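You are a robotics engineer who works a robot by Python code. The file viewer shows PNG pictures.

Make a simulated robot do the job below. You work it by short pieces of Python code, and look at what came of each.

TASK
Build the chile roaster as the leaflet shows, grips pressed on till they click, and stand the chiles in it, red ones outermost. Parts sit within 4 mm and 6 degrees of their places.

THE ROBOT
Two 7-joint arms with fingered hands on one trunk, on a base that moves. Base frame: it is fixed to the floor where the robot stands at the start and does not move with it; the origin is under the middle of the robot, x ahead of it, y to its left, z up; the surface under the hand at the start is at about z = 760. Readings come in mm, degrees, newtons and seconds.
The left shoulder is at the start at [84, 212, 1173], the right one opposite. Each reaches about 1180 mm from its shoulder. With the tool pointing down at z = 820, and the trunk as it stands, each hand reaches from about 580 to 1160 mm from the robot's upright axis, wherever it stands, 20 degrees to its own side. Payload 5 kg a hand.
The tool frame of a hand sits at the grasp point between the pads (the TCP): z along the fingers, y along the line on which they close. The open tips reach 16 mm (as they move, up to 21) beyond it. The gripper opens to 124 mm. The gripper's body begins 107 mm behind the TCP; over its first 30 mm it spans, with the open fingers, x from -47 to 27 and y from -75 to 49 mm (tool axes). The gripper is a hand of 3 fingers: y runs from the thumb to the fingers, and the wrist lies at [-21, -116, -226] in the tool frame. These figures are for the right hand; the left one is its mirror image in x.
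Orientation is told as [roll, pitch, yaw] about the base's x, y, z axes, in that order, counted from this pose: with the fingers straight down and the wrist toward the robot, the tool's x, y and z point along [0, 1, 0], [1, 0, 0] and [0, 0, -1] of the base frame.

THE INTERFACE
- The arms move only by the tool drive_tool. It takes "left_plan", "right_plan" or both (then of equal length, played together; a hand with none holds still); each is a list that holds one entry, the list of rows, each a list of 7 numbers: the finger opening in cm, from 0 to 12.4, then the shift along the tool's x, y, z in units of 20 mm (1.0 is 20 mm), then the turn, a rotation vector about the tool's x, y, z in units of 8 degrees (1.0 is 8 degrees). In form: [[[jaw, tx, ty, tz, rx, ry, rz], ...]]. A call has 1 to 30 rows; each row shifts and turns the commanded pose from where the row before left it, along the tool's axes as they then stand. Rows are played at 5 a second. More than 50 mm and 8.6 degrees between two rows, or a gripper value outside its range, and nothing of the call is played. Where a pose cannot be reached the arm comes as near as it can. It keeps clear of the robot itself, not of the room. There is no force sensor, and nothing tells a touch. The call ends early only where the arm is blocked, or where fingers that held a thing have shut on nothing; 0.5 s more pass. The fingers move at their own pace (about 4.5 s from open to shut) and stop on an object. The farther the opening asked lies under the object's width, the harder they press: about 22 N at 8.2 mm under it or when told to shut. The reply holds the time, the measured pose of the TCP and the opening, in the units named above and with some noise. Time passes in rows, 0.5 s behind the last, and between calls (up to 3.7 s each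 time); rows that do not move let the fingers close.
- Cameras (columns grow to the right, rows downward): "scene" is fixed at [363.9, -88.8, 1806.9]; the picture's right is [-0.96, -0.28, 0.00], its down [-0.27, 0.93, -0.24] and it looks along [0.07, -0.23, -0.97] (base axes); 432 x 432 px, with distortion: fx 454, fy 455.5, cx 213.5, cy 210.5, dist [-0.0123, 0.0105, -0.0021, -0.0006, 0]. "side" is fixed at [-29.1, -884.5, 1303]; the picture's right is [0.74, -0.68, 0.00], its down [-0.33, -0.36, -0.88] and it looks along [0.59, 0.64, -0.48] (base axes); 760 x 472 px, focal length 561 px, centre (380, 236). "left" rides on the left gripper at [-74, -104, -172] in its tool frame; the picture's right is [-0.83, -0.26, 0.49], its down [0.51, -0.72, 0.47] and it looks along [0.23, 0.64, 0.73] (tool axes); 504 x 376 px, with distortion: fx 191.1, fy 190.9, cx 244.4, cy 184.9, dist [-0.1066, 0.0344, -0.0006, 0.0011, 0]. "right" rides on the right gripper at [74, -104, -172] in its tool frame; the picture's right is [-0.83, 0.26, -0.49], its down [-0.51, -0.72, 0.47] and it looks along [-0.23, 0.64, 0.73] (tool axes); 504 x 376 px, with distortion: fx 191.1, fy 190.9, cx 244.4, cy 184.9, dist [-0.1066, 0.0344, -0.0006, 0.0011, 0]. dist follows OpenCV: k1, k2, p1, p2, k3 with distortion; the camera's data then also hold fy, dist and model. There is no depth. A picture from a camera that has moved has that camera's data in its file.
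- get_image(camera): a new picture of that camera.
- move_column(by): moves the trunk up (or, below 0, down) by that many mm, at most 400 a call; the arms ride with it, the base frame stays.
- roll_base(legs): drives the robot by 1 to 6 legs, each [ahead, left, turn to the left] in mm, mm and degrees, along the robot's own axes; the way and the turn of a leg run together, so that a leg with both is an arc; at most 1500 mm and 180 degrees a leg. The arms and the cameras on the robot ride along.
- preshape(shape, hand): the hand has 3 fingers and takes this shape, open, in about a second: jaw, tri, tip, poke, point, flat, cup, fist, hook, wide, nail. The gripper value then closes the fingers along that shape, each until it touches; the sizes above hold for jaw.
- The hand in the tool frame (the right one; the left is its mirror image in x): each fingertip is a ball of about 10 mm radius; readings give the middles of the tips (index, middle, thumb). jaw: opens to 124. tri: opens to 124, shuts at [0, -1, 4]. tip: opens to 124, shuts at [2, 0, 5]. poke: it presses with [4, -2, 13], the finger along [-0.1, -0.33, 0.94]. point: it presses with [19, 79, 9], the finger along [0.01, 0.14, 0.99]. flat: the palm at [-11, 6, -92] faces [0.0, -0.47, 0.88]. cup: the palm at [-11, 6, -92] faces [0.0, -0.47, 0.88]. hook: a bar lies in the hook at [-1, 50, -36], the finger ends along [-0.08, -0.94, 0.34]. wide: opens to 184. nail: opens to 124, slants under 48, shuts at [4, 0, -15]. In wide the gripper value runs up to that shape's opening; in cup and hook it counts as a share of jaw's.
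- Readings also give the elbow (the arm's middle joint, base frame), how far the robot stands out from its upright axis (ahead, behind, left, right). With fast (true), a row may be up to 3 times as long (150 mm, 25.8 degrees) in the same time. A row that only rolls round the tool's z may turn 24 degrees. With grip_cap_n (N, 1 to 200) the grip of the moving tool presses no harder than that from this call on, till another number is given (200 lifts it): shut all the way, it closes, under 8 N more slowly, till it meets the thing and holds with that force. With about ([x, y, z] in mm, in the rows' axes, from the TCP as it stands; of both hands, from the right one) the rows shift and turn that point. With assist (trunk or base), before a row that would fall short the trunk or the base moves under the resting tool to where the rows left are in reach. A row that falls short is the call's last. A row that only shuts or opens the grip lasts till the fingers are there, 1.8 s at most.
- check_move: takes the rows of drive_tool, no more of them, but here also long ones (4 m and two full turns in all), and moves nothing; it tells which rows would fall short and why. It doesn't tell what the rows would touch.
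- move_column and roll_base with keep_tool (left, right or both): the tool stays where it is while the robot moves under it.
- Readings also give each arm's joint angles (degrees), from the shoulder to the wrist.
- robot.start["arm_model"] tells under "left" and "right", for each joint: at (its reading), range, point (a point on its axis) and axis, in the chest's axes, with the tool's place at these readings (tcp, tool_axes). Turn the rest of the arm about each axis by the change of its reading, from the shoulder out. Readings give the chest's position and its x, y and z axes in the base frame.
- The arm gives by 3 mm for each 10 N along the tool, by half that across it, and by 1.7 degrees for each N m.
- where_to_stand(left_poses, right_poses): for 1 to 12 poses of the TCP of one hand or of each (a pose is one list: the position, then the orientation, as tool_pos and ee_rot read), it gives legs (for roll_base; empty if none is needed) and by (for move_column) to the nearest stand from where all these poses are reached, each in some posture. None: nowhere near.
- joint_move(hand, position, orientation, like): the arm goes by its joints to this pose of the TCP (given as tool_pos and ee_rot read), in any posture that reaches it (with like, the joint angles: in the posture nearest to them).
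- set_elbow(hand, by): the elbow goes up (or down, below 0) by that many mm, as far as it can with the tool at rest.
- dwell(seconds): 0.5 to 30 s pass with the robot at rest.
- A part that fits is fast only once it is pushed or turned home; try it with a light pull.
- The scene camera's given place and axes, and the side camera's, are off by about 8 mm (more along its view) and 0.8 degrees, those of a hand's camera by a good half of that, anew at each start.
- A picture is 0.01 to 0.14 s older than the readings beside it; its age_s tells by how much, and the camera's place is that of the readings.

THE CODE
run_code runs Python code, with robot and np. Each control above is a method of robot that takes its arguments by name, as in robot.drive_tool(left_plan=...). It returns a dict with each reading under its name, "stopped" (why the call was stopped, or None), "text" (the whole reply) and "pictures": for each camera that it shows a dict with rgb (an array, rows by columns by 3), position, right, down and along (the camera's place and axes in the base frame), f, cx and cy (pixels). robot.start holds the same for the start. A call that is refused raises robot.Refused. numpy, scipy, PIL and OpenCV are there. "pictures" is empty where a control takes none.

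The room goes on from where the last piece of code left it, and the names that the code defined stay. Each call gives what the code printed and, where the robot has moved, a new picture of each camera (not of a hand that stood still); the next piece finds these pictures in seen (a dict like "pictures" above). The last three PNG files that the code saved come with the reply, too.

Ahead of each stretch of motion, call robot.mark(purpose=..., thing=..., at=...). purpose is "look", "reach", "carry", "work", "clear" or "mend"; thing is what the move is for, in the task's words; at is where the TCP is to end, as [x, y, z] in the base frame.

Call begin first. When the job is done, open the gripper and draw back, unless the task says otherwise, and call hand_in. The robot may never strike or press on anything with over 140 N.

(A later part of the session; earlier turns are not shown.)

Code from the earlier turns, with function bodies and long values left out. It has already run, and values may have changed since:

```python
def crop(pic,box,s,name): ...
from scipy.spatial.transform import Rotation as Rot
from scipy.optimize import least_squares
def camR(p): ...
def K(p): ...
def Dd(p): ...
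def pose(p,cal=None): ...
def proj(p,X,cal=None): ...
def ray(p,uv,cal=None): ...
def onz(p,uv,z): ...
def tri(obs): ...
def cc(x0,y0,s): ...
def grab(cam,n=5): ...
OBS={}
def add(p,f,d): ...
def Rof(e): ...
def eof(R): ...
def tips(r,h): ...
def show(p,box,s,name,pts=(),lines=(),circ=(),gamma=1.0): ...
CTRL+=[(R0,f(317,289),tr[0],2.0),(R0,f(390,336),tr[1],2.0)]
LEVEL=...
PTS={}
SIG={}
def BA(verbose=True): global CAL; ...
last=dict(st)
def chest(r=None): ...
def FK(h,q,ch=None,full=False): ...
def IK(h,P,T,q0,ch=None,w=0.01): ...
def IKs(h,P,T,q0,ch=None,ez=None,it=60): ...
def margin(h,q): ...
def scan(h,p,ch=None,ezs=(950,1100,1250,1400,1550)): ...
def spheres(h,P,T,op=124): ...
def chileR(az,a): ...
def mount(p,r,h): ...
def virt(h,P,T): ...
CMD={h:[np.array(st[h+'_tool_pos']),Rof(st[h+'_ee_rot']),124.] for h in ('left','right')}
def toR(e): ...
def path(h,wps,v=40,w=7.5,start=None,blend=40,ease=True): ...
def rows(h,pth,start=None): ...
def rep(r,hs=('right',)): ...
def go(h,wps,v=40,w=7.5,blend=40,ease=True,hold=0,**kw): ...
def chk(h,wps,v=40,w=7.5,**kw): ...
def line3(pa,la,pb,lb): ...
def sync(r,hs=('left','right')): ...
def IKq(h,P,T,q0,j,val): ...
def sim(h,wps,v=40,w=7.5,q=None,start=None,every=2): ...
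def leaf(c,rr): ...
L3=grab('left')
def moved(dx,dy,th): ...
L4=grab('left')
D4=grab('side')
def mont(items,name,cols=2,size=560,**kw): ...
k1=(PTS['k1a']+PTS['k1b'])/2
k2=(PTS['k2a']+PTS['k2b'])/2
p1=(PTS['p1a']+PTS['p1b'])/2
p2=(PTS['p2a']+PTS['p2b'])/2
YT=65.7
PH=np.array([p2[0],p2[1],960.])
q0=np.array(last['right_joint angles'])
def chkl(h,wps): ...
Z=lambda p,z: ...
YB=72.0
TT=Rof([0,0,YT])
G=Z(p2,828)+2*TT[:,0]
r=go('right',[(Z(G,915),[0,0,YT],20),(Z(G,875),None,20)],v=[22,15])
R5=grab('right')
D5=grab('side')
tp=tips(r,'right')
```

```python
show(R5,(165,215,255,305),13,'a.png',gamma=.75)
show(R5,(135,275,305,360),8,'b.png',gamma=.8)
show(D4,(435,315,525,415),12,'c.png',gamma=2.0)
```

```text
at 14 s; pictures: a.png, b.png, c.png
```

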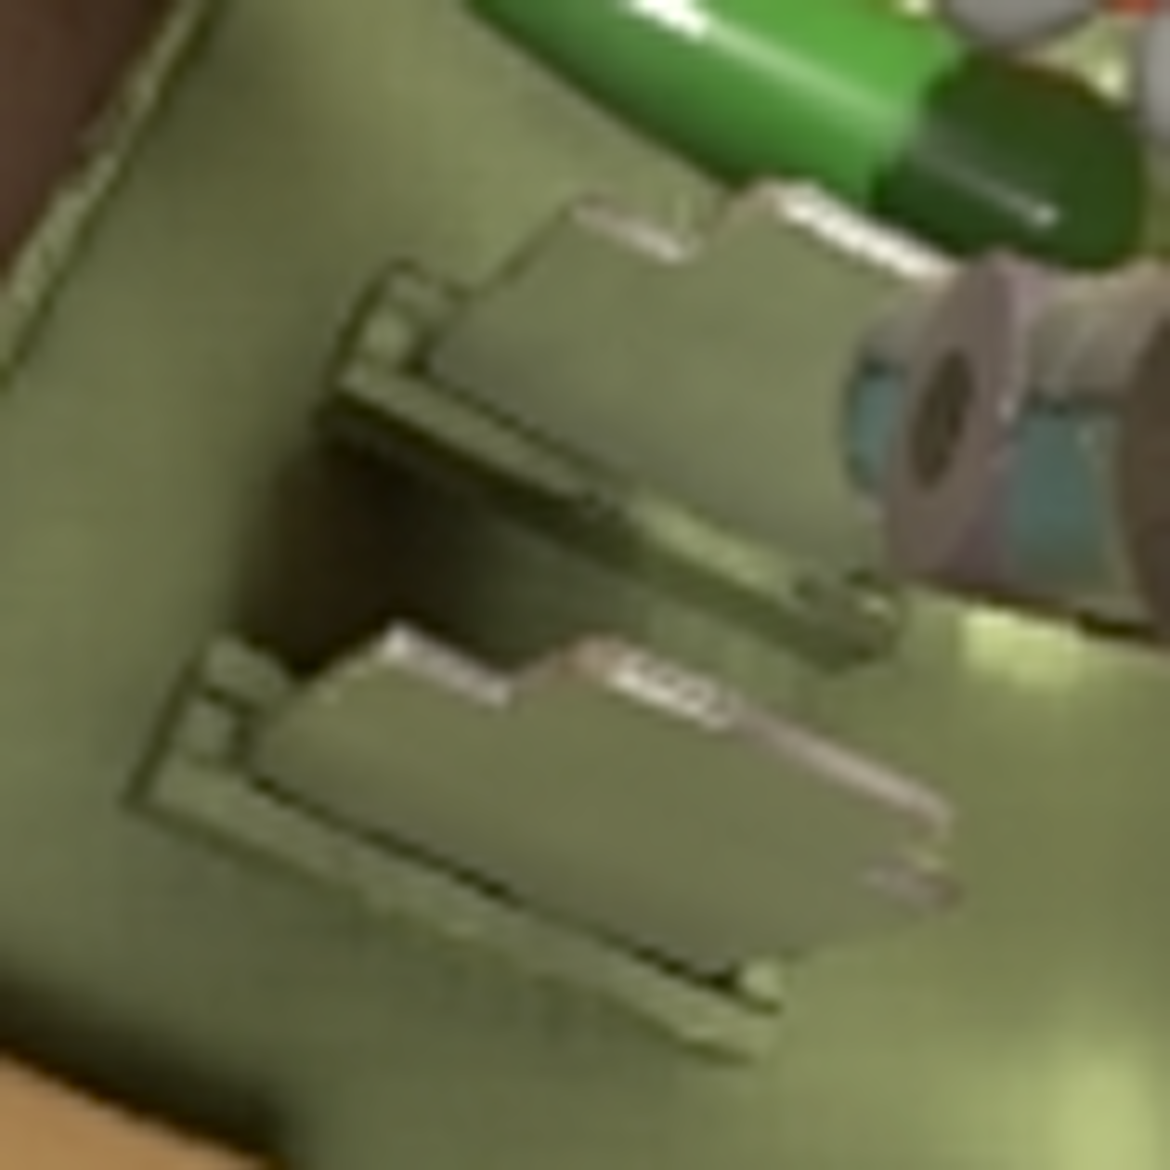

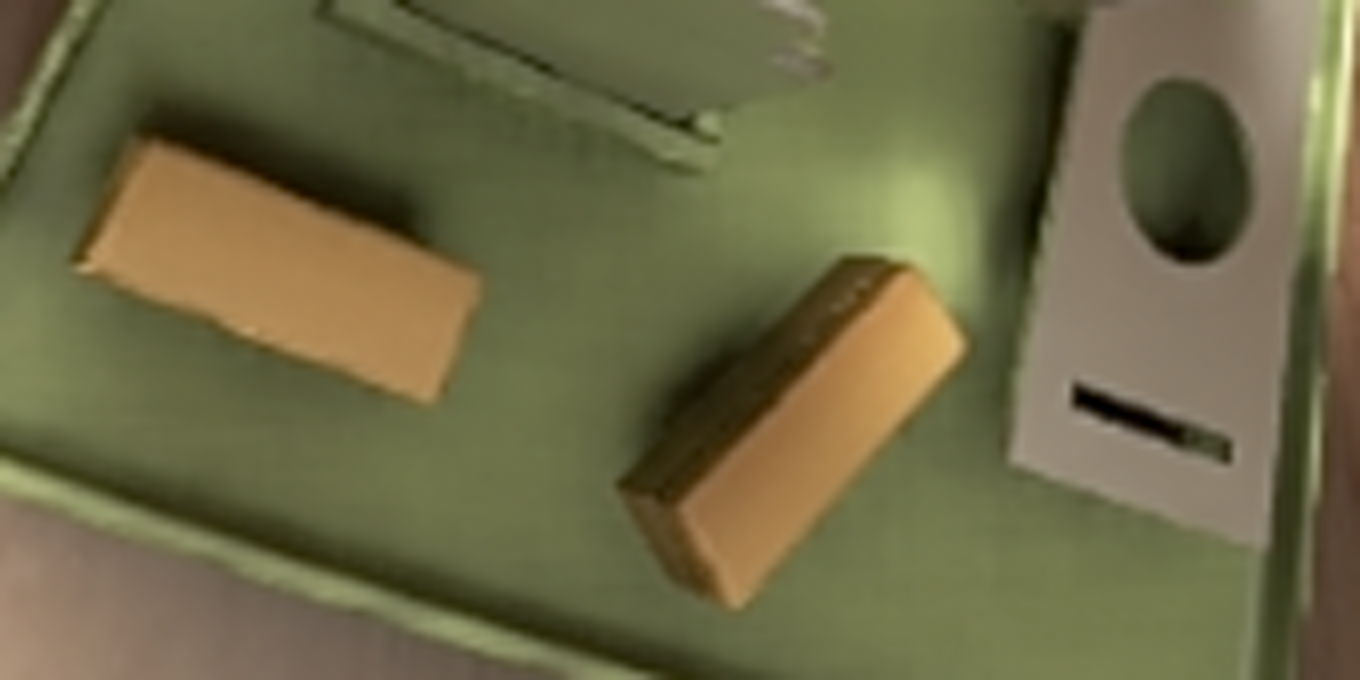

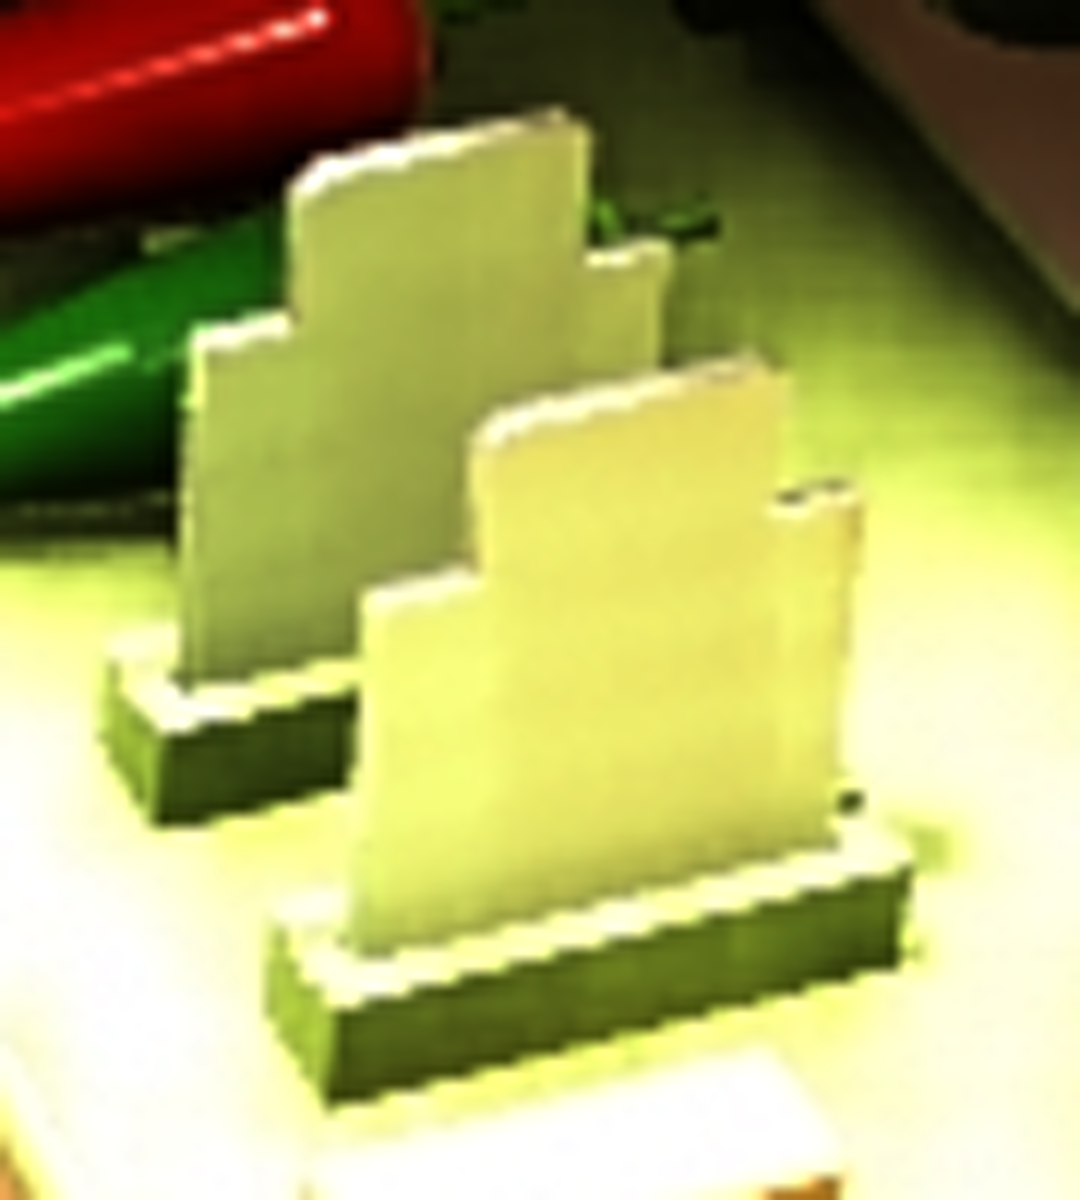

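```python
add(R5,cc(165,215,13),dict(q1ao=(392,637),q1ai=(508,693),q1bo=(957,897),q1ba=(245,768),q1bb=(735,980),q2ao=(578,208),q2ai=(688,252),q2ba=(425,370),ho1a=(143,800),ho1b=(757,1058)))
add(D4,cc(435,315,12),dict(q1ao=(364,602),q1ai=(478,574),q1bo=(860,489),q1ba=(362,955),q1bb=(835,845),q2ao=(195,343),q2ai=(293,320),q2ba=(190,688),ho1a=(335,1010),ho1b=(912,865)))
add(R5,cc(135,275,8),dict(g1a=(152,136),g1b=(84,270),g1c=(433,407),g1d=(484,279),g2a=(680,507),g2b=(735,611),g2c=(969,343),g2d=(909,263),h4=(1187,170),s2=(1152,423),rC=(1008,461),rD=(1266,549)))
LEVEL+=[['q1ao','q1ai','q1bo','q2ao','q2ai'],['ho1a','ho1b']]
SIG.update({k:.5 for k in OBS if k[0] in 'qg'})
f=cc(100,130,5);CTRL+=[(R5,f(722,404),tp[0],1.5)]
f=cc(410,200,5);CTRL+=[(D5,f(243,520),tp[0],1.5)]
BA(['q','p','g','ho','k','s1','s2','r'])
def onplane(p,uv,X0,n):
    t,d=ray(p,uv);return t+d*((np.array(X0)-t)@n)/(d@n)
f=cc(435,315,12);n=TT[:,1]
for nm,uv in dict(tabA=(470,440),tabA2=(505,418),tabB2=(750,364),tabB=(785,380)).items(): print(nm,onplane(D4,f(*uv),PTS['q1ao'],n))
print('holder foot',onplane(D4,f(328,1108),PTS['ho1a'],n),onplane(D4,f(900,965),PTS['ho1a'],n))
print('p2 b',onplane(D4,f(668,246),PTS['q2ao'],n))
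```

```text
scene [-4.21 -2.49 -3.19 -0.05  0.47  0.57] +- [3.94 3.53 1.9  0.18 0.21 0.11]
side [ 0.84  2.25 -2.26  0.41  0.34 -0.25] +- [2.06 2.18 1.68 0.13 0.14 0.14]
left [-4.6   1.79 -2.53  0.33 -0.19 -0.06] +- [1.44 1.61 1.44 0.14 0.2  0.11]
right [-2.64 -2.09  1.95 -0.05  0.47 -0.22] +- [0.85 0.86 0.98 0.13 0.15 0.06]
rA [ 637.04 -405.74  781.42] [0.8 0.7 1.1] [ 0.2 -0.2] [ 0.1 -0.1] [0.1 0.1] [-0.3 -0.4]
rB [ 688.47 -428.63  781.41] [0.9 0.8 1.1] [ 0.2 -0.8] [-0.1  0. ] [-0.7  0. ] [ 0.2 -0.3]
rC [ 524.48 -651.29  781.47] [0.6 0.6 1.1] [-0.3  0.4] [ 0.2 -0.3] [-0.4  0.2] [-0.1  0.3]
rD [ 577.65 -674.77  781.53] [0.8 0.7 1.2] [-0.   0.4] [ 0.3 -0.3] [-0.3  0.1]
s1 [ 657.28 -428.52  781.75] [0.8 0.7 1.1] [-0.1  0.2] [-0.   0.2] [0.1 0.1] [ 0.1 -0.1]
s2 [ 556.26 -651.35  781.63] [0.7 0.6 1.1] [0.1 0.4] [-0.1 -0.1] [-0.  -0.2] [ 0.  -0.2] [-0.1  0.4]
g1a [ 383.98 -588.99  786.53] [0.5 0.5 1.1] [-0.  -0.1] [-0.2  0. ] [-0.  -0.3] [-0.1  0.2]
g1b [ 376.97 -605.01  786.39] [0.5 0.5 1.1] [0. 0.] [-0.2 -0.1] [0.2 0.3] [0.2 0. ]
g1c [ 425.21 -626.75  786.68] [0.6 0.6 1.2] [ 0.3 -0.6] [-0.2  0.7] [ 0. -0.] [ 0.4 -0.4]
g1d [ 432.23 -610.83  786.56] [0.6 0.6 1.1] [ 0.4 -0.6] [0.1 0.3] [ 0.2 -0.2] [-0.1 -0.6]
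g2a [ 461.86 -645.47  786.38] [0.7 0.6 1.2] [0.2 0.2] [ 0.4 -0.4] [-0.3 -0. ]
g2b [ 470.59 -660.04  786.51] [0.7 0.6 1.2] [ 0.4 -0.1] [-0.1  0.2] [ 0.3 -0.1]
g2c [ 516.45 -631.39  786.47] [0.8 0.7 1.2] [-0.2 -0.8] [-0.2  0.2] [ 0.  -0.1]
g2d [ 506.49 -617.7   786.39] [0.8 0.6 1.2] [ 0.2 -0.6] [-0.1  0.1] [ 0.1 -0.2]
p1a [ 431.88 -567.4   843.12] [1.3 1.1 1.3] [0.8 0.8] [ 0.5 -0.3]
p1b [ 462.03 -582.08  843.2 ] [1.2 1.  1.3] [-0.1 -0.1] [-0.1  0.1]
p2a [ 449.5  -527.85  843.15] [1.3 1.1 1.3] [0.6 0.8] [ 0.5 -0.2]
p2b [ 480.23 -541.46  843.24] [1.2 1.  1.3] [-0.2  0.1] [-0.   0.2]
knot [ 608.32 -184.52  758.55] [1.  1.  1.5] [-0.1  0.4] [-0.1 -0.4] [0.4 0.8]
k1b [ 574.46 -149.46  779.75] [0.9 0.9 1.2] [-0.2  0. ] [ 0.2 -0.5] [0.7 0.6] [-0.1 -0.3] [-0.2 -0.3] [0.4 0.5]
k1a [ 517.98 -133.06  779.41] [0.8 0.9 1.2] [0.1 0. ] [-0.2  0.1] [-0.3  0.6] [-0.2 -0.7] [-0.2  0.3]
k2b [650.28  82.19 779.4 ] [1.1 1.  1.2] [-0.3 -0.2] [0.  0.3] [ 0.2 -0.1] [-0.3 -0.3] [-0.3 -0.1] [-0.3  0.2]
k2a [593.8   99.81 779.65] [1.1 1.  1.2] [0.2 0.2] [0.3 0. ] [ 0.1 -0.1] [0.1 0.2] [ 0.1 -0.2]
q1ao [ 420.35 -563.45  823.4 ] [0.8 0.7 1.3] [-0.2 -0.1] [ 0.2 -0.1]
q1ai [ 431.33 -568.64  823.52] [0.8 0.7 1.3] [0.4 0.2] [-0.5  0.2]
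q1bo [ 473.49 -587.72  823.4 ] [1.  0.7 1.3] [-0.1  0.1] [ 0.  -0.2]
q1ba [ 419.21 -569.08  778.14] [0.9 0.8 1.8] [-0.3 -0.3] [ 0.5 -0. ]
q1bb [ 471.76 -592.29  776.63] [1.2 0.7 1.8] [-0.1 -0.1] [ 0.1 -0. ]
q2ao [ 438.54 -524.12  823.53] [0.9 0.8 1.3] [ 0.1 -0.2] [0.1 0.2]
q2ai [ 449.87 -528.18  823.44] [0.9 0.8 1.3] [0.1 0.2] [-0.2 -0.1]
q2ba [ 437.96 -528.46  777.2 ] [1.2 1.  2.1] [-0.2 -0.3] [0.4 0. ]
ho1a [ 409.81 -572.21  778.5 ] [0.6 0.5 1.3] [ 0.1 -0. ] [-0.1  0.1]
ho1b [ 473.46 -600.39  778.29] [0.8 0.6 1.3] [0.2 0.2] [-0.3 -0. ]
tabA [ 429.65 -567.65  842.29]
tabA2 [ 433.17 -569.24  844.21]
tabB2 [ 459.35 -581.06  844.03]
tabB [ 463.5  -582.94  840.71]
holder foot [ 410.24 -572.41  764.34] [ 473.77 -601.09  763.81]
p2 b [ 491.82 -548.17  822.95]
at 14 s; pictures: none, as the robot has not moved
```

```python
nT=TT[:,1];xT=TT[:,0]
G=np.array([463.4,-540.0,832])+2*xT
robot.mark(purpose='reach',thing='end plate of the chile roaster',at=[float(x) for x in G])
CMD['right'][2]=14
def play(h,pth,**kw):
    r=robot.drive_tool(**{h+'_plan':rows(h,pth)},**kw)
    CMD[h]=list(pth[-1]);rep(r,(h,))
    if r['stopped']: print(r['text']);sync(r,(h,))
    return r
pth=path('right',[(Z(G+6*nT,862),None,14),(G+5*nT,None,14)],v=10)
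pth+=[(G+3*nT,TT,0),(G+1*nT,TT,0),(G,TT,0),(G,TT,0),(G,TT,0)]
r=play('right',pth)
R6=grab('right');D6=grab('side')
def plate(c,T):
    """c: centre of the bottom edge; T: columns x(width), y(thickness), z(down)"""
    o=[(-29,0),(29,0),(29,60),(18,60),(18,77),(15,80),(-15,80),(-18,77),(-18,60),(-29,60),(-29,0)]
    return [[c+T[:,0]*a-T[:,2]*b+T[:,1]*s for a,b in o] for s in (-1.5,)]
F=mont([(R6,Z(G,800),45,.8),(D6,Z(G,810),45,.8)],'a.png',2,750,lines=plate(Z(G-2*xT,764),TT))
```

```text
t 16.2 stopped: None chest [-3.3, -57.0, 1293.5]
right [462.9, -539.9, 831.0] [0.0, -0.3, 65.6] open 0.0 q [33.9, 114.0, -73.7, 111.3, 10.6, 27.1, 47.1] elb [228.8, -678.8, 1448.7] tips [[8.0, 6.7, 4.1], [-14.8, 8.1, 5.1], [0.5, -8.9, 3.2]] | err [ 1.32 -0.72 -1.  ]
at 16 s; pictures: scene, right, side, a.png
```

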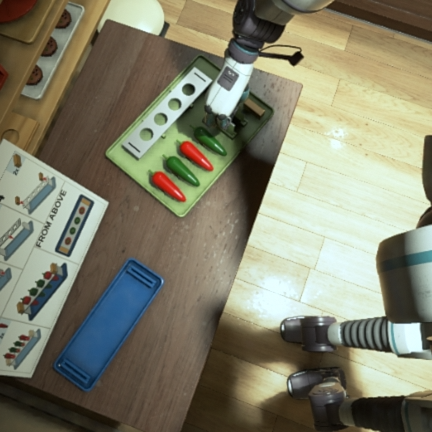

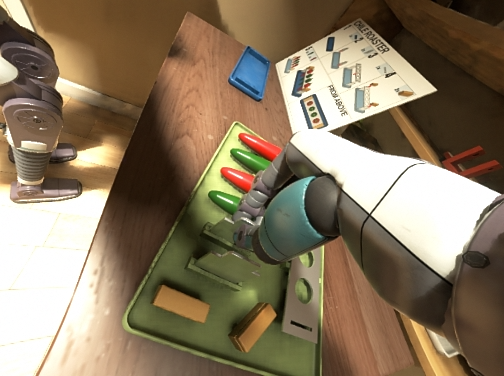

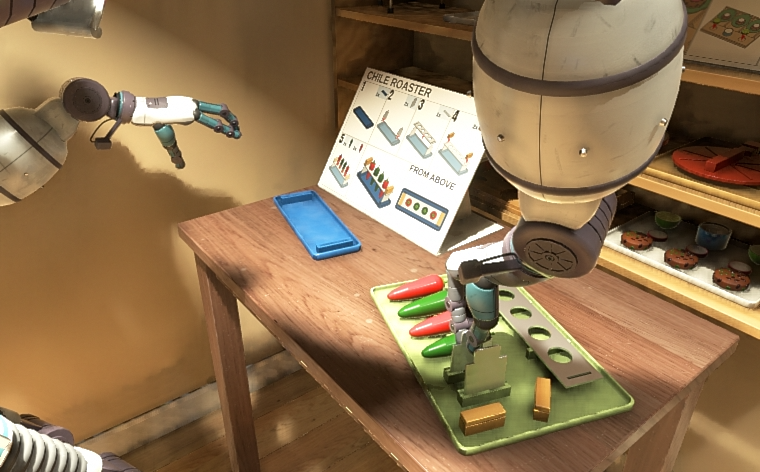

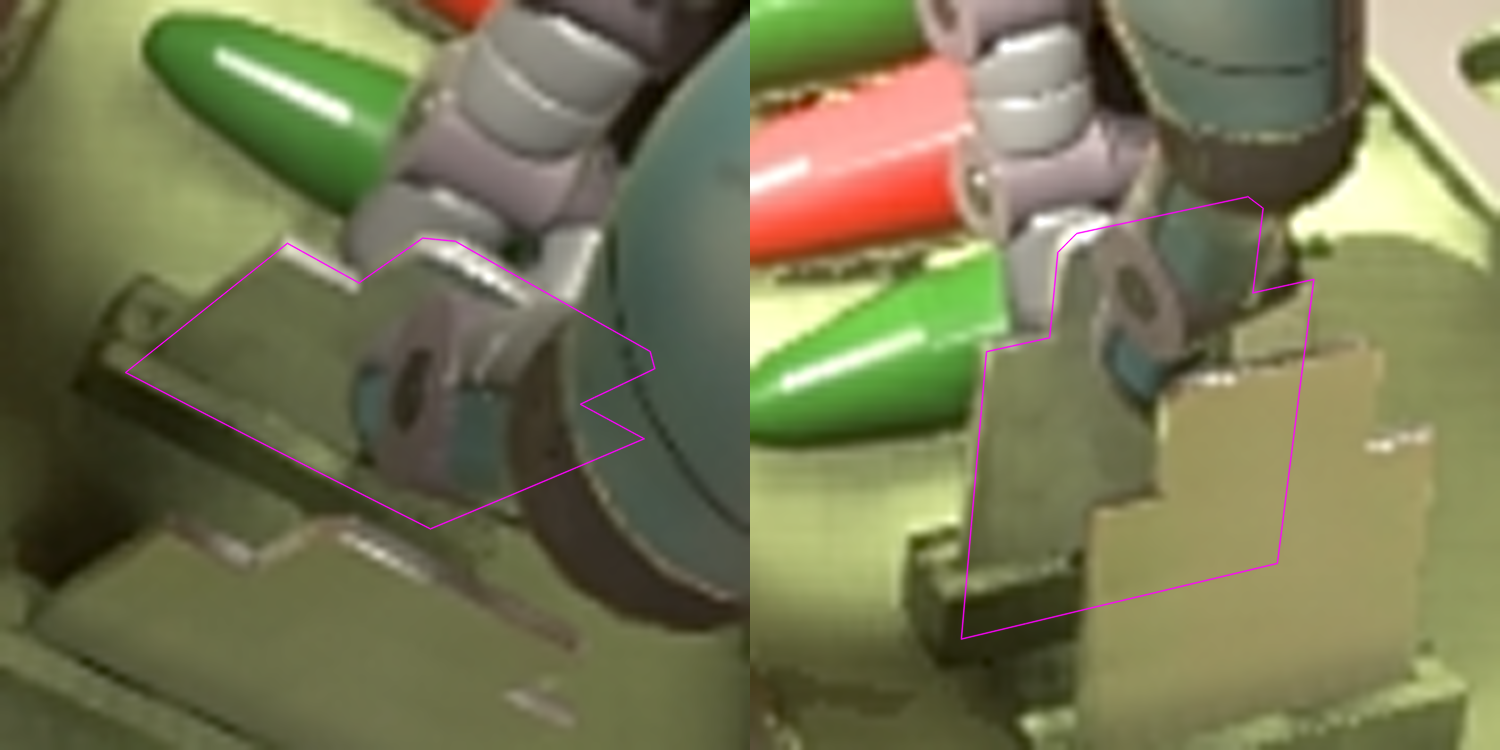

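```python
k1=(PTS['k1a']+PTS['k1b'])/2;k2=(PTS['k2a']+PTS['k2b'])/2;TB=Rof([0,0,YB]);xB,nB=TB[:,0],TB[:,1]
robot.mark(purpose='carry',thing='end plate of the chile roaster',at=[float(x) for x in Z(k2+2*xB,833)])
r=go('right',[(Z(G+1*nT,852),None,0),(Z(G+4*nT,915),None,0),(Z(k2+2*xB-25*nB,900),TB,0),(Z(k2+2*xB,860),None,0)],v=[8,25,42,18])
def snap(cams=('right','side','left','scene')):
    o={c:grab(c) for c in cams};o['r']=dict(last);o['cmd']=[np.copy(x) for x in CMD['right']];return o
V=V7=snap()
def slot(c,T,l=59.5,w=4.5): return [[c+T[:,0]*a*l/2+T[:,1]*b*w/2 for a,b in [(-1,-1),(1,-1),(1,1),(-1,1),(-1,-1)]]]
F=mont([(V['right'],Z(k2,810),45,.8),(V['side'],Z(k2,820),40,.8),(V['left'],Z(k2,820),40,.8),(V['scene'],Z(k2,810),30,.8)],'a.png',2,700,lines=plate(Z(k2,793),TB)+slot(k2,TB))
F=mont([(V['right'],Z(k2,810),45,.8),(V['side'],Z(k2,820),40,.8),(V['left'],Z(k2,820),40,.8),(V['scene'],Z(k2,810),30,.8)],'b.png',2,700)
```

```text
t 21.6 stopped: None chest [-3.9, -57.3, 1293.8]
right [621.3, 91.2, 861.2] [0.1, -0.1, 71.9] open 0.0 q [-47.4, 146.6, 35.9, 108.6, 49.4, -12.1, 56.1] elb [546.3, -337.0, 1394.8] tips [[8.0, 6.7, 4.1], [-14.6, 8.0, 3.5], [0.5, -8.9, 3.2]] | err [ 1.16 -0.42  1.2 ]
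at 22 s; pictures: scene, right, side, a.png, b.png
```

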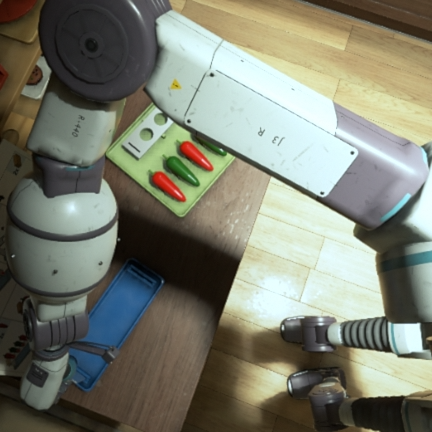

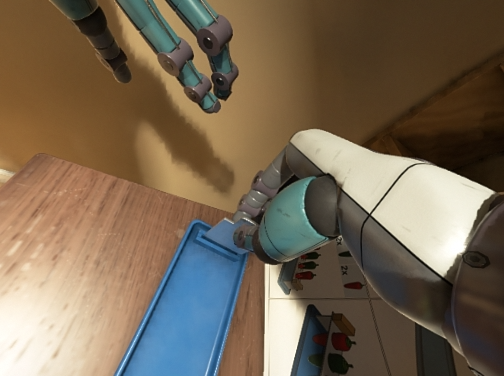

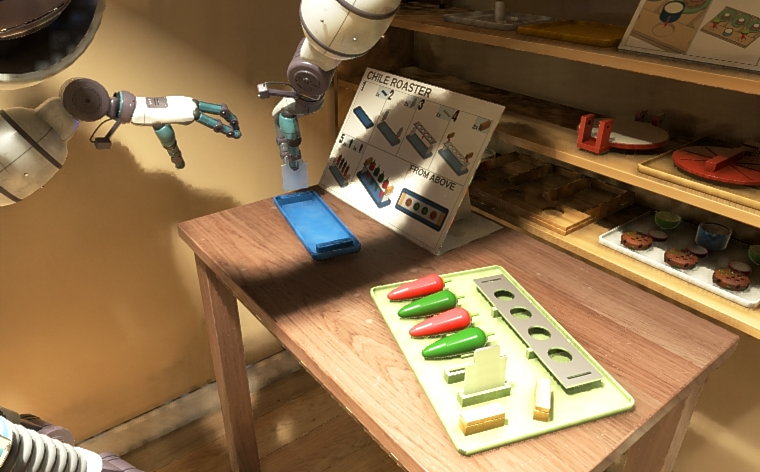

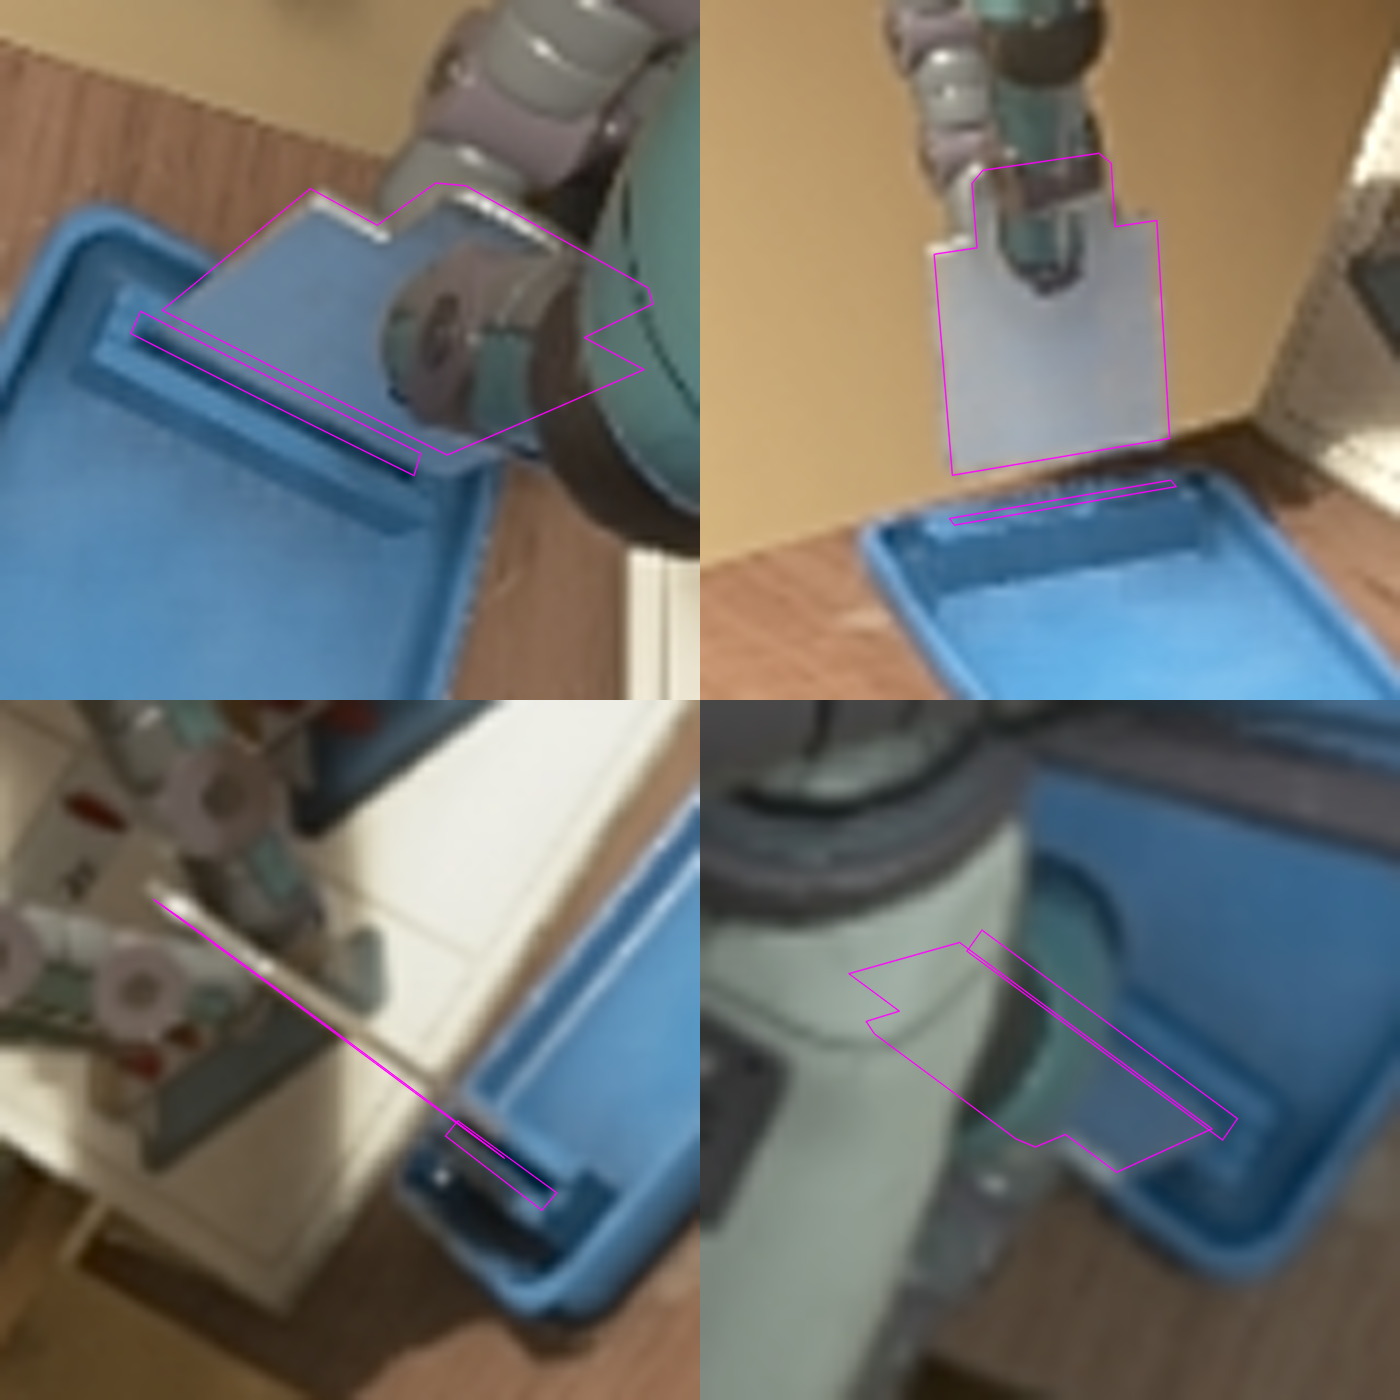

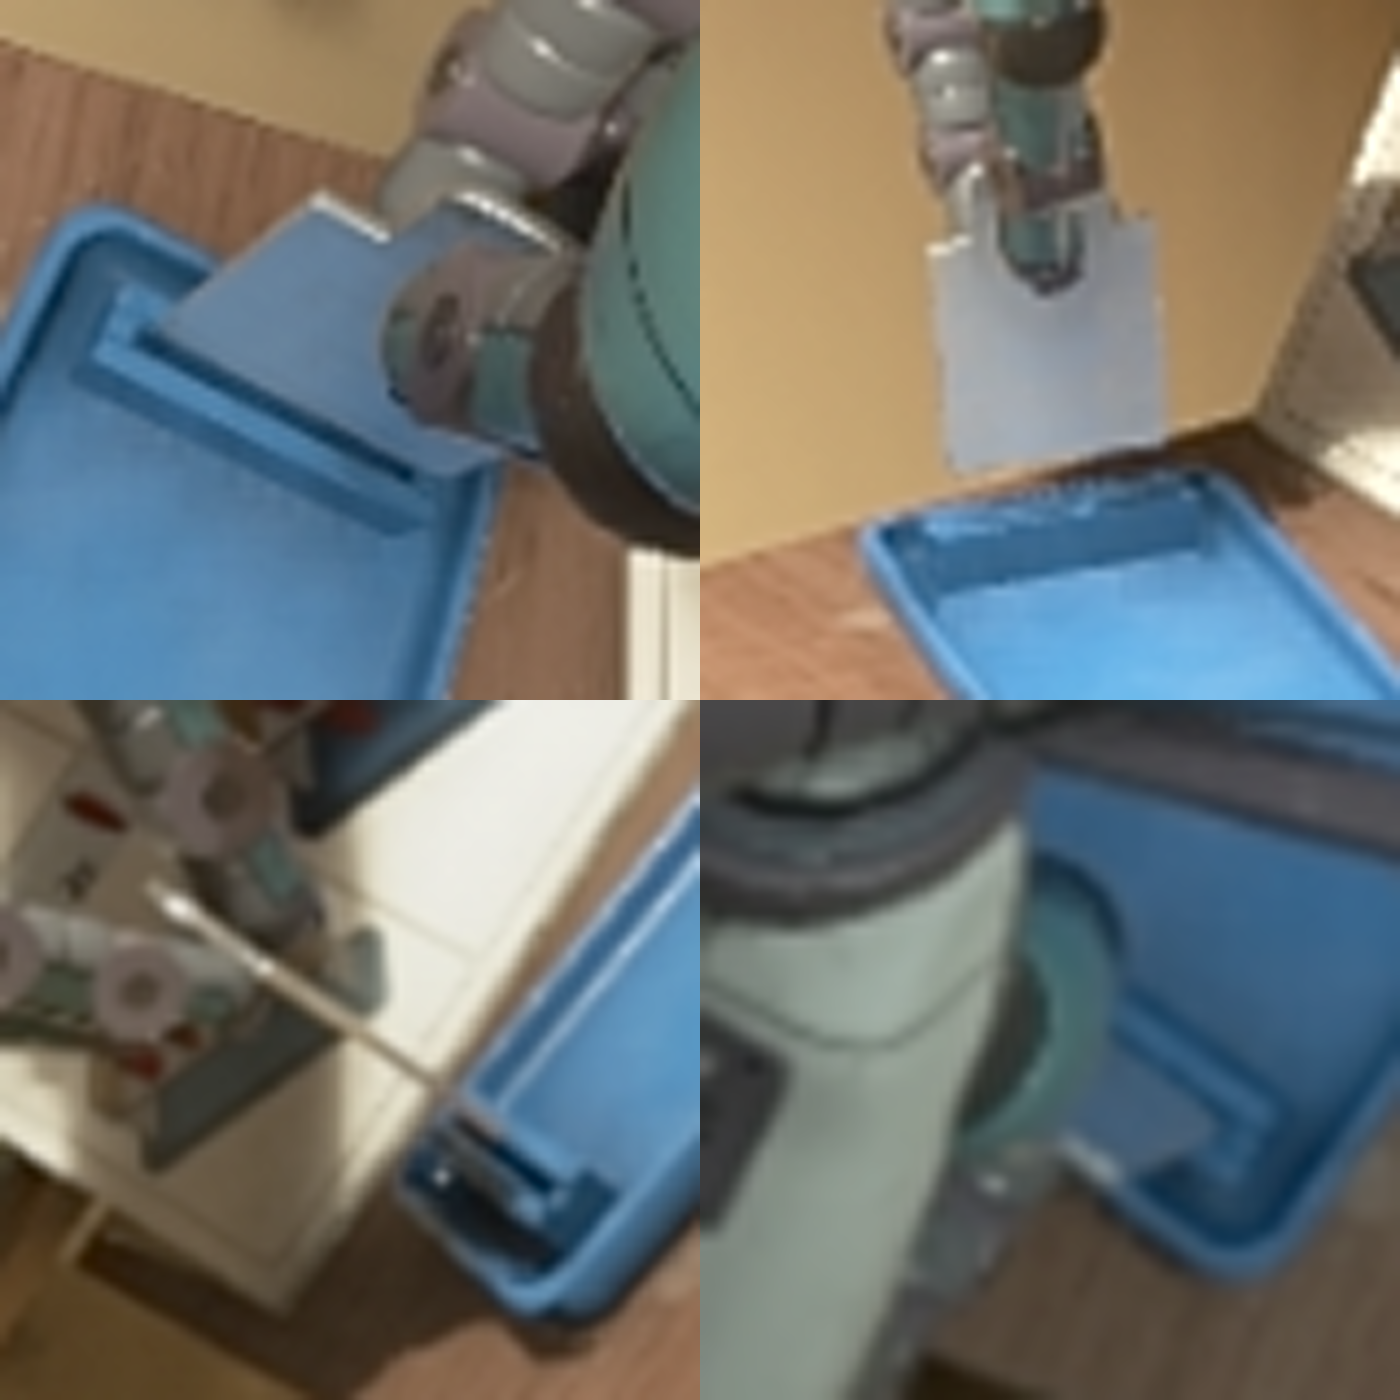

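```python
show(V['right'],(188,212,253,262),20,'a.png',gamma=.9)
F=mont([(V['side'],Z(k2,815),28,.9),(V['left'],Z(k2,825),32,.8)],'b.png',2,780)
```

```text
at 22 s; pictures: a.png, b.png
```

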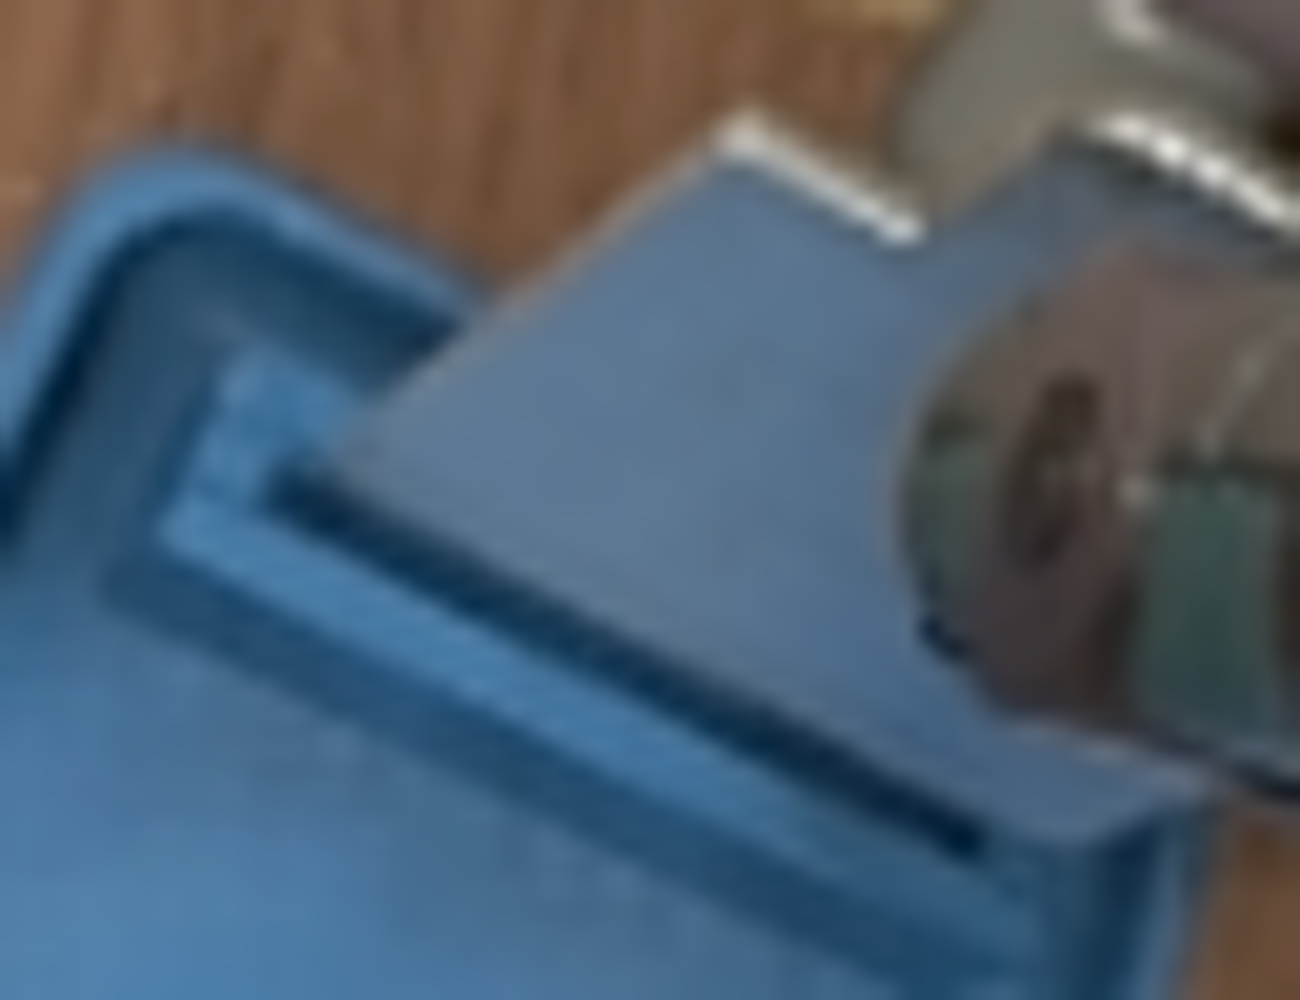

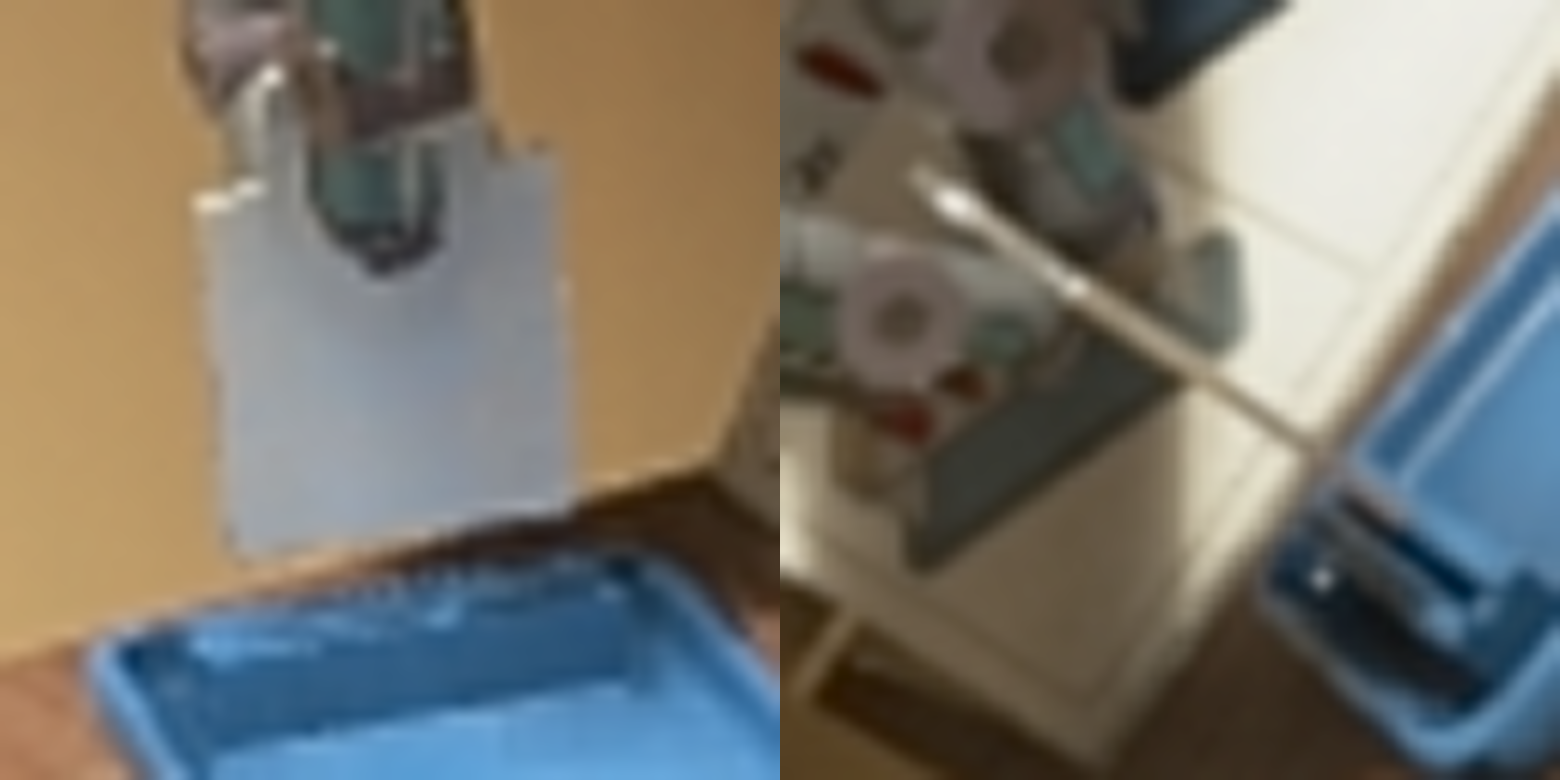

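```python
def fitpose(obs,c0,T0,prior=(20,20,20,10,10,10),quiet=False):
    """obs: (pic, uv, A[, B]) with model points A,B in body axes (x,y,z-down)"""
    def un(x): return c0+T0@x[:3],T0@Rot.from_rotvec(np.radians(x[3:])).as_matrix()
    def res(x):
        c,T=un(x);r=[]
        for o in obs:
            p,uv=o[:2]
            if len(o)==3: r+=list(proj(p,c+T@np.array(o[2],float))[0]-uv)
            else:
                Q=proj(p,c+np.linspace(o[2],o[3],21)@T.T);i=int(np.clip(np.argmin(np.linalg.norm(Q-uv,axis=1)),1,19));d=Q[i+1]-Q[i-1];d/=np.linalg.norm(d);e=np.array(uv)-Q[i];r.append(d[0]*e[1]-d[1]*e[0])
        return np.concatenate([np.array(r)/.4,x/prior])
    s=least_squares(res,np.zeros(6),loss='soft_l1',f_scale=2,diff_step=None)
    if not quiet: print('offset',s.x,'+-',np.sqrt(np.diag(np.linalg.inv(s.jac.T@s.jac))),'\n res',(s.fun[:-6]*.4).round(1))
    return un(s.x)
def O(pf,uv,*m): return (pf[0],np.array(pf[1](*uv)))+m
E=dict(bot=([-29,-1.5,0],[29,-1.5,0]),an=([29,-1.5,0],[29,-1.5,-60]),af=([29,1.5,0],[29,1.5,-60]),am=([29,0,0],[29,0,-60]),bn=([-29,-1.5,0],[-29,-1.5,-60]),bf=([-29,1.5,0],[-29,1.5,-60]),top=([-15,0,-80],[15,0,-80]),botf=([-29,1.5,0],[29,1.5,0]))
fr=(V['right'],cc(188,212,20))
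ob=[O(fr,(728,130),[29,0,-60]),O(fr,(925,235),[18,0,-60])]+[O(fr,u,*E['bot']) for u in [(400,520),(700,668),(950,800)]]+[O(fr,u,*E['an']) for u in [(400,410),(650,220)]]+[O(fr,(1150,815),*E['bn'])]+[O(fr,u,*E['top']) for u in [(1170,147),(1270,203)]]
ob+=[O(F[0],(195,203),[29,0,-60]),O(F[0],(556,152),[-29,0,-60])]+[O(F[0],u,*E['af']) for u in [(207,330),(220,500)]]+[O(F[0],u,*E['bn']) for u in [(566,300),(577,470)]]+[O(F[0],u,*E['bot']) for u in [(300,551),(500,517)]]
c,T=fitpose(ob,k2,TB)
ob+=[O(F[1],(1075,288),[29,0,-60])]+[O(F[1],u,*E['am']) for u in [(1150,338),(1290,432)]]
c,T=fitpose(ob,k2,TB)
for nm,uv in dict(slot_na=(262,508),slot_nb=(972,860),slot_nm=(600,677),out_na=(158,540),out_n=(700,800),out_fa=(250,340)).items(): print(nm,TB.T@(onz(fr[0],fr[1](*uv),k2[2])-k2))
print('left slot',TB.T@(onz(F[1][0],F[1][1](1476,594),k2[2])-k2))
print('floor',TB.T@(onplane(fr[0],fr[1](98,592),k2-7.5*nB,nB)-k2))
```

```text
offset [  1.33  -5.5  -16.03   0.94   1.49  -0.44] +- [0.56 0.44 0.64 0.36 0.54 0.69] 
 res [-0.   0.3 -1.2 -0.2  0.   0.3 -0.   0.5  0.4  0.4 -0.1 -0.1  1.1 -0.5  0.7 -0.1 -0.7 -0.5 -0.6 -0.3 -0.3  0. ]
offset [  1.11  -5.25 -15.65   0.98   1.45  -0.01] +- [0.49 0.34 0.45 0.35 0.52 0.63] 
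 res [ 0.1  0.1 -1.1 -0.3 -0.2  0.2  0.   0.5  0.4  0.4 -0.2 -0.2  1.2 -0.4  0.8  0.  -0.7 -0.5 -0.7 -0.3 -0.2  0.1  0.7 -0.2 -0.4  0. ]
slot_na [28.49 -4.02  0.  ]
slot_nb [-29.23  -3.84   0.  ]
slot_nm [ 1.74 -3.92  0.  ]
out_na [34.09 -9.31  0.  ]
out_n [-8.22 -8.68  0.  ]
out_fa [34.07  6.41  0.  ]
left slot [27.15 -2.53  0.  ]
floor [33.15 -7.5  19.24]
at 22 s; pictures: none, as the robot has not moved
```

```python
def mkE(W=28,t=1.5,H=60,HT=80):
    return dict(bot=([-W,-t,0],[W,-t,0]),an=([W,-t,0],[W,-t,-H]),af=([W,t,0],[W,t,-H]),am=([W,0,0],[W,0,-H]),bn=([-W,-t,0],[-W,-t,-H]),bf=([-W,t,0],[-W,t,-H]),top=([-15,0,-HT],[15,0,-HT]),botf=([-W,t,0],[W,t,0]),sa=([W,0,-H],),sb=([-W,0,-H],),si=([W-12,0,-H],))
def obsl(spec,E): return [O(pf,u,*E[k]) for pf,d in spec for k,us in d.items() for u in us]
spec=[(fr,dict(sa=[(728,130)],si=[(925,235)],bot=[(400,520),(700,668),(950,800)],an=[(400,410),(650,220)],bn=[(1150,815)],top=[(1170,147),(1270,203)])),
(F[0],dict(sa=[(195,203)],sb=[(556,152)],af=[(207,330),(220,500)],bn=[(566,300),(577,470)],bot=[(300,551),(500,517)])),
(F[1],dict(sa=[(1075,288)],am=[(1150,338),(1290,432)]))]
for W in (28,28.5,29,29.5):
    print(W);c,T=fitpose(obsl(spec,mkE(W)),k2,TB)
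def plate(c,T,W=28.5,sides=(-1.5,1.5)):
    o=[(-W+2,0),(W-2,0),(W,2),(W,60),(17,60),(17,77),(14,80),(-14,80),(-17,77),(-17,60),(-W,60),(-W,2),(-W+2,0)]
    return [[c+T[:,0]*a-T[:,2]*b+T[:,1]*s for a,b in o] for s in sides]
c,T=fitpose(obsl(spec,mkE(28.5)),k2,TB)
k2r=k2-0.4*xB-1.5*nB
ln=plate(c,T)+slot(k2r,TB,59,4.6)+slot(k2r,TB,69.5,15)
show(V['right'],(188,212,253,262),20,'a.png',gamma=.9,lines=ln)
_=mont([(V['side'],Z(k2,815),28,.9),(V['left'],Z(k2,825),32,.8),(L4,k2,20),(L3,k2,28)],'b.png',2,700,lines=ln)
```

```text
28
offset [  1.1   -5.52 -16.04   0.88   0.42   1.23] +- [0.46 0.36 0.45 0.35 0.5  0.67] 
 res [ 0.1 -0.1 -0.3  0.1 -0.3  0.3  0.3  0.1  0.5  0.5 -0.2 -0.   1.1 -0.4  0.  -0.1 -0.8 -0.9 -0.1  0.  -0.2 -0.   0.7 -0.1 -0.2  0.2]
28.5
offset [  1.11  -5.39 -15.87   0.95   0.84   0.61] +- [0.47 0.35 0.45 0.35 0.5  0.64] 
 res [ 0.  -0.1 -0.4  0.1 -0.2  0.2  0.1  0.3  0.5  0.4 -0.2 -0.1  1.1 -0.4  0.3 -0.1 -0.7 -0.7 -0.3 -0.2 -0.2  0.   0.8 -0.1 -0.3  0.1]
29
offset [  1.11  -5.26 -15.68   1.02   1.27   0.04] +- [0.49 0.34 0.45 0.35 0.51 0.63] 
 res [-0.  -0.  -0.5  0.  -0.1  0.2  0.   0.5  0.6  0.4 -0.3 -0.2  1.1 -0.4  0.7 -0.  -0.6 -0.5 -0.6 -0.3 -0.2  0.1  0.8 -0.2 -0.4  0.1]
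29.5
offset [  1.08  -5.13 -15.49   1.08   1.69  -0.49] +- [0.51 0.34 0.45 0.36 0.52 0.62] 
 res [-0.1  0.  -0.5 -0.  -0.1  0.2 -0.1  0.8  0.6  0.3 -0.3 -0.2  1.1 -0.4  1.1  0.  -0.6 -0.3 -0.9 -0.5 -0.2  0.2  0.8 -0.2 -0.4 -0. ]
offset [  1.11  -5.39 -15.87   0.95   0.84   0.61] +- [0.47 0.35 0.45 0.35 0.5  0.64] 
 res [ 0.  -0.1 -0.4  0.1 -0.2  0.2  0.1  0.3  0.5  0.4 -0.2 -0.1  1.1 -0.4  0.3 -0.1 -0.7 -0.7 -0.3 -0.2 -0.2  0.   0.8 -0.1 -0.3  0.1]
at 22 s; pictures: a.png, b.png
```

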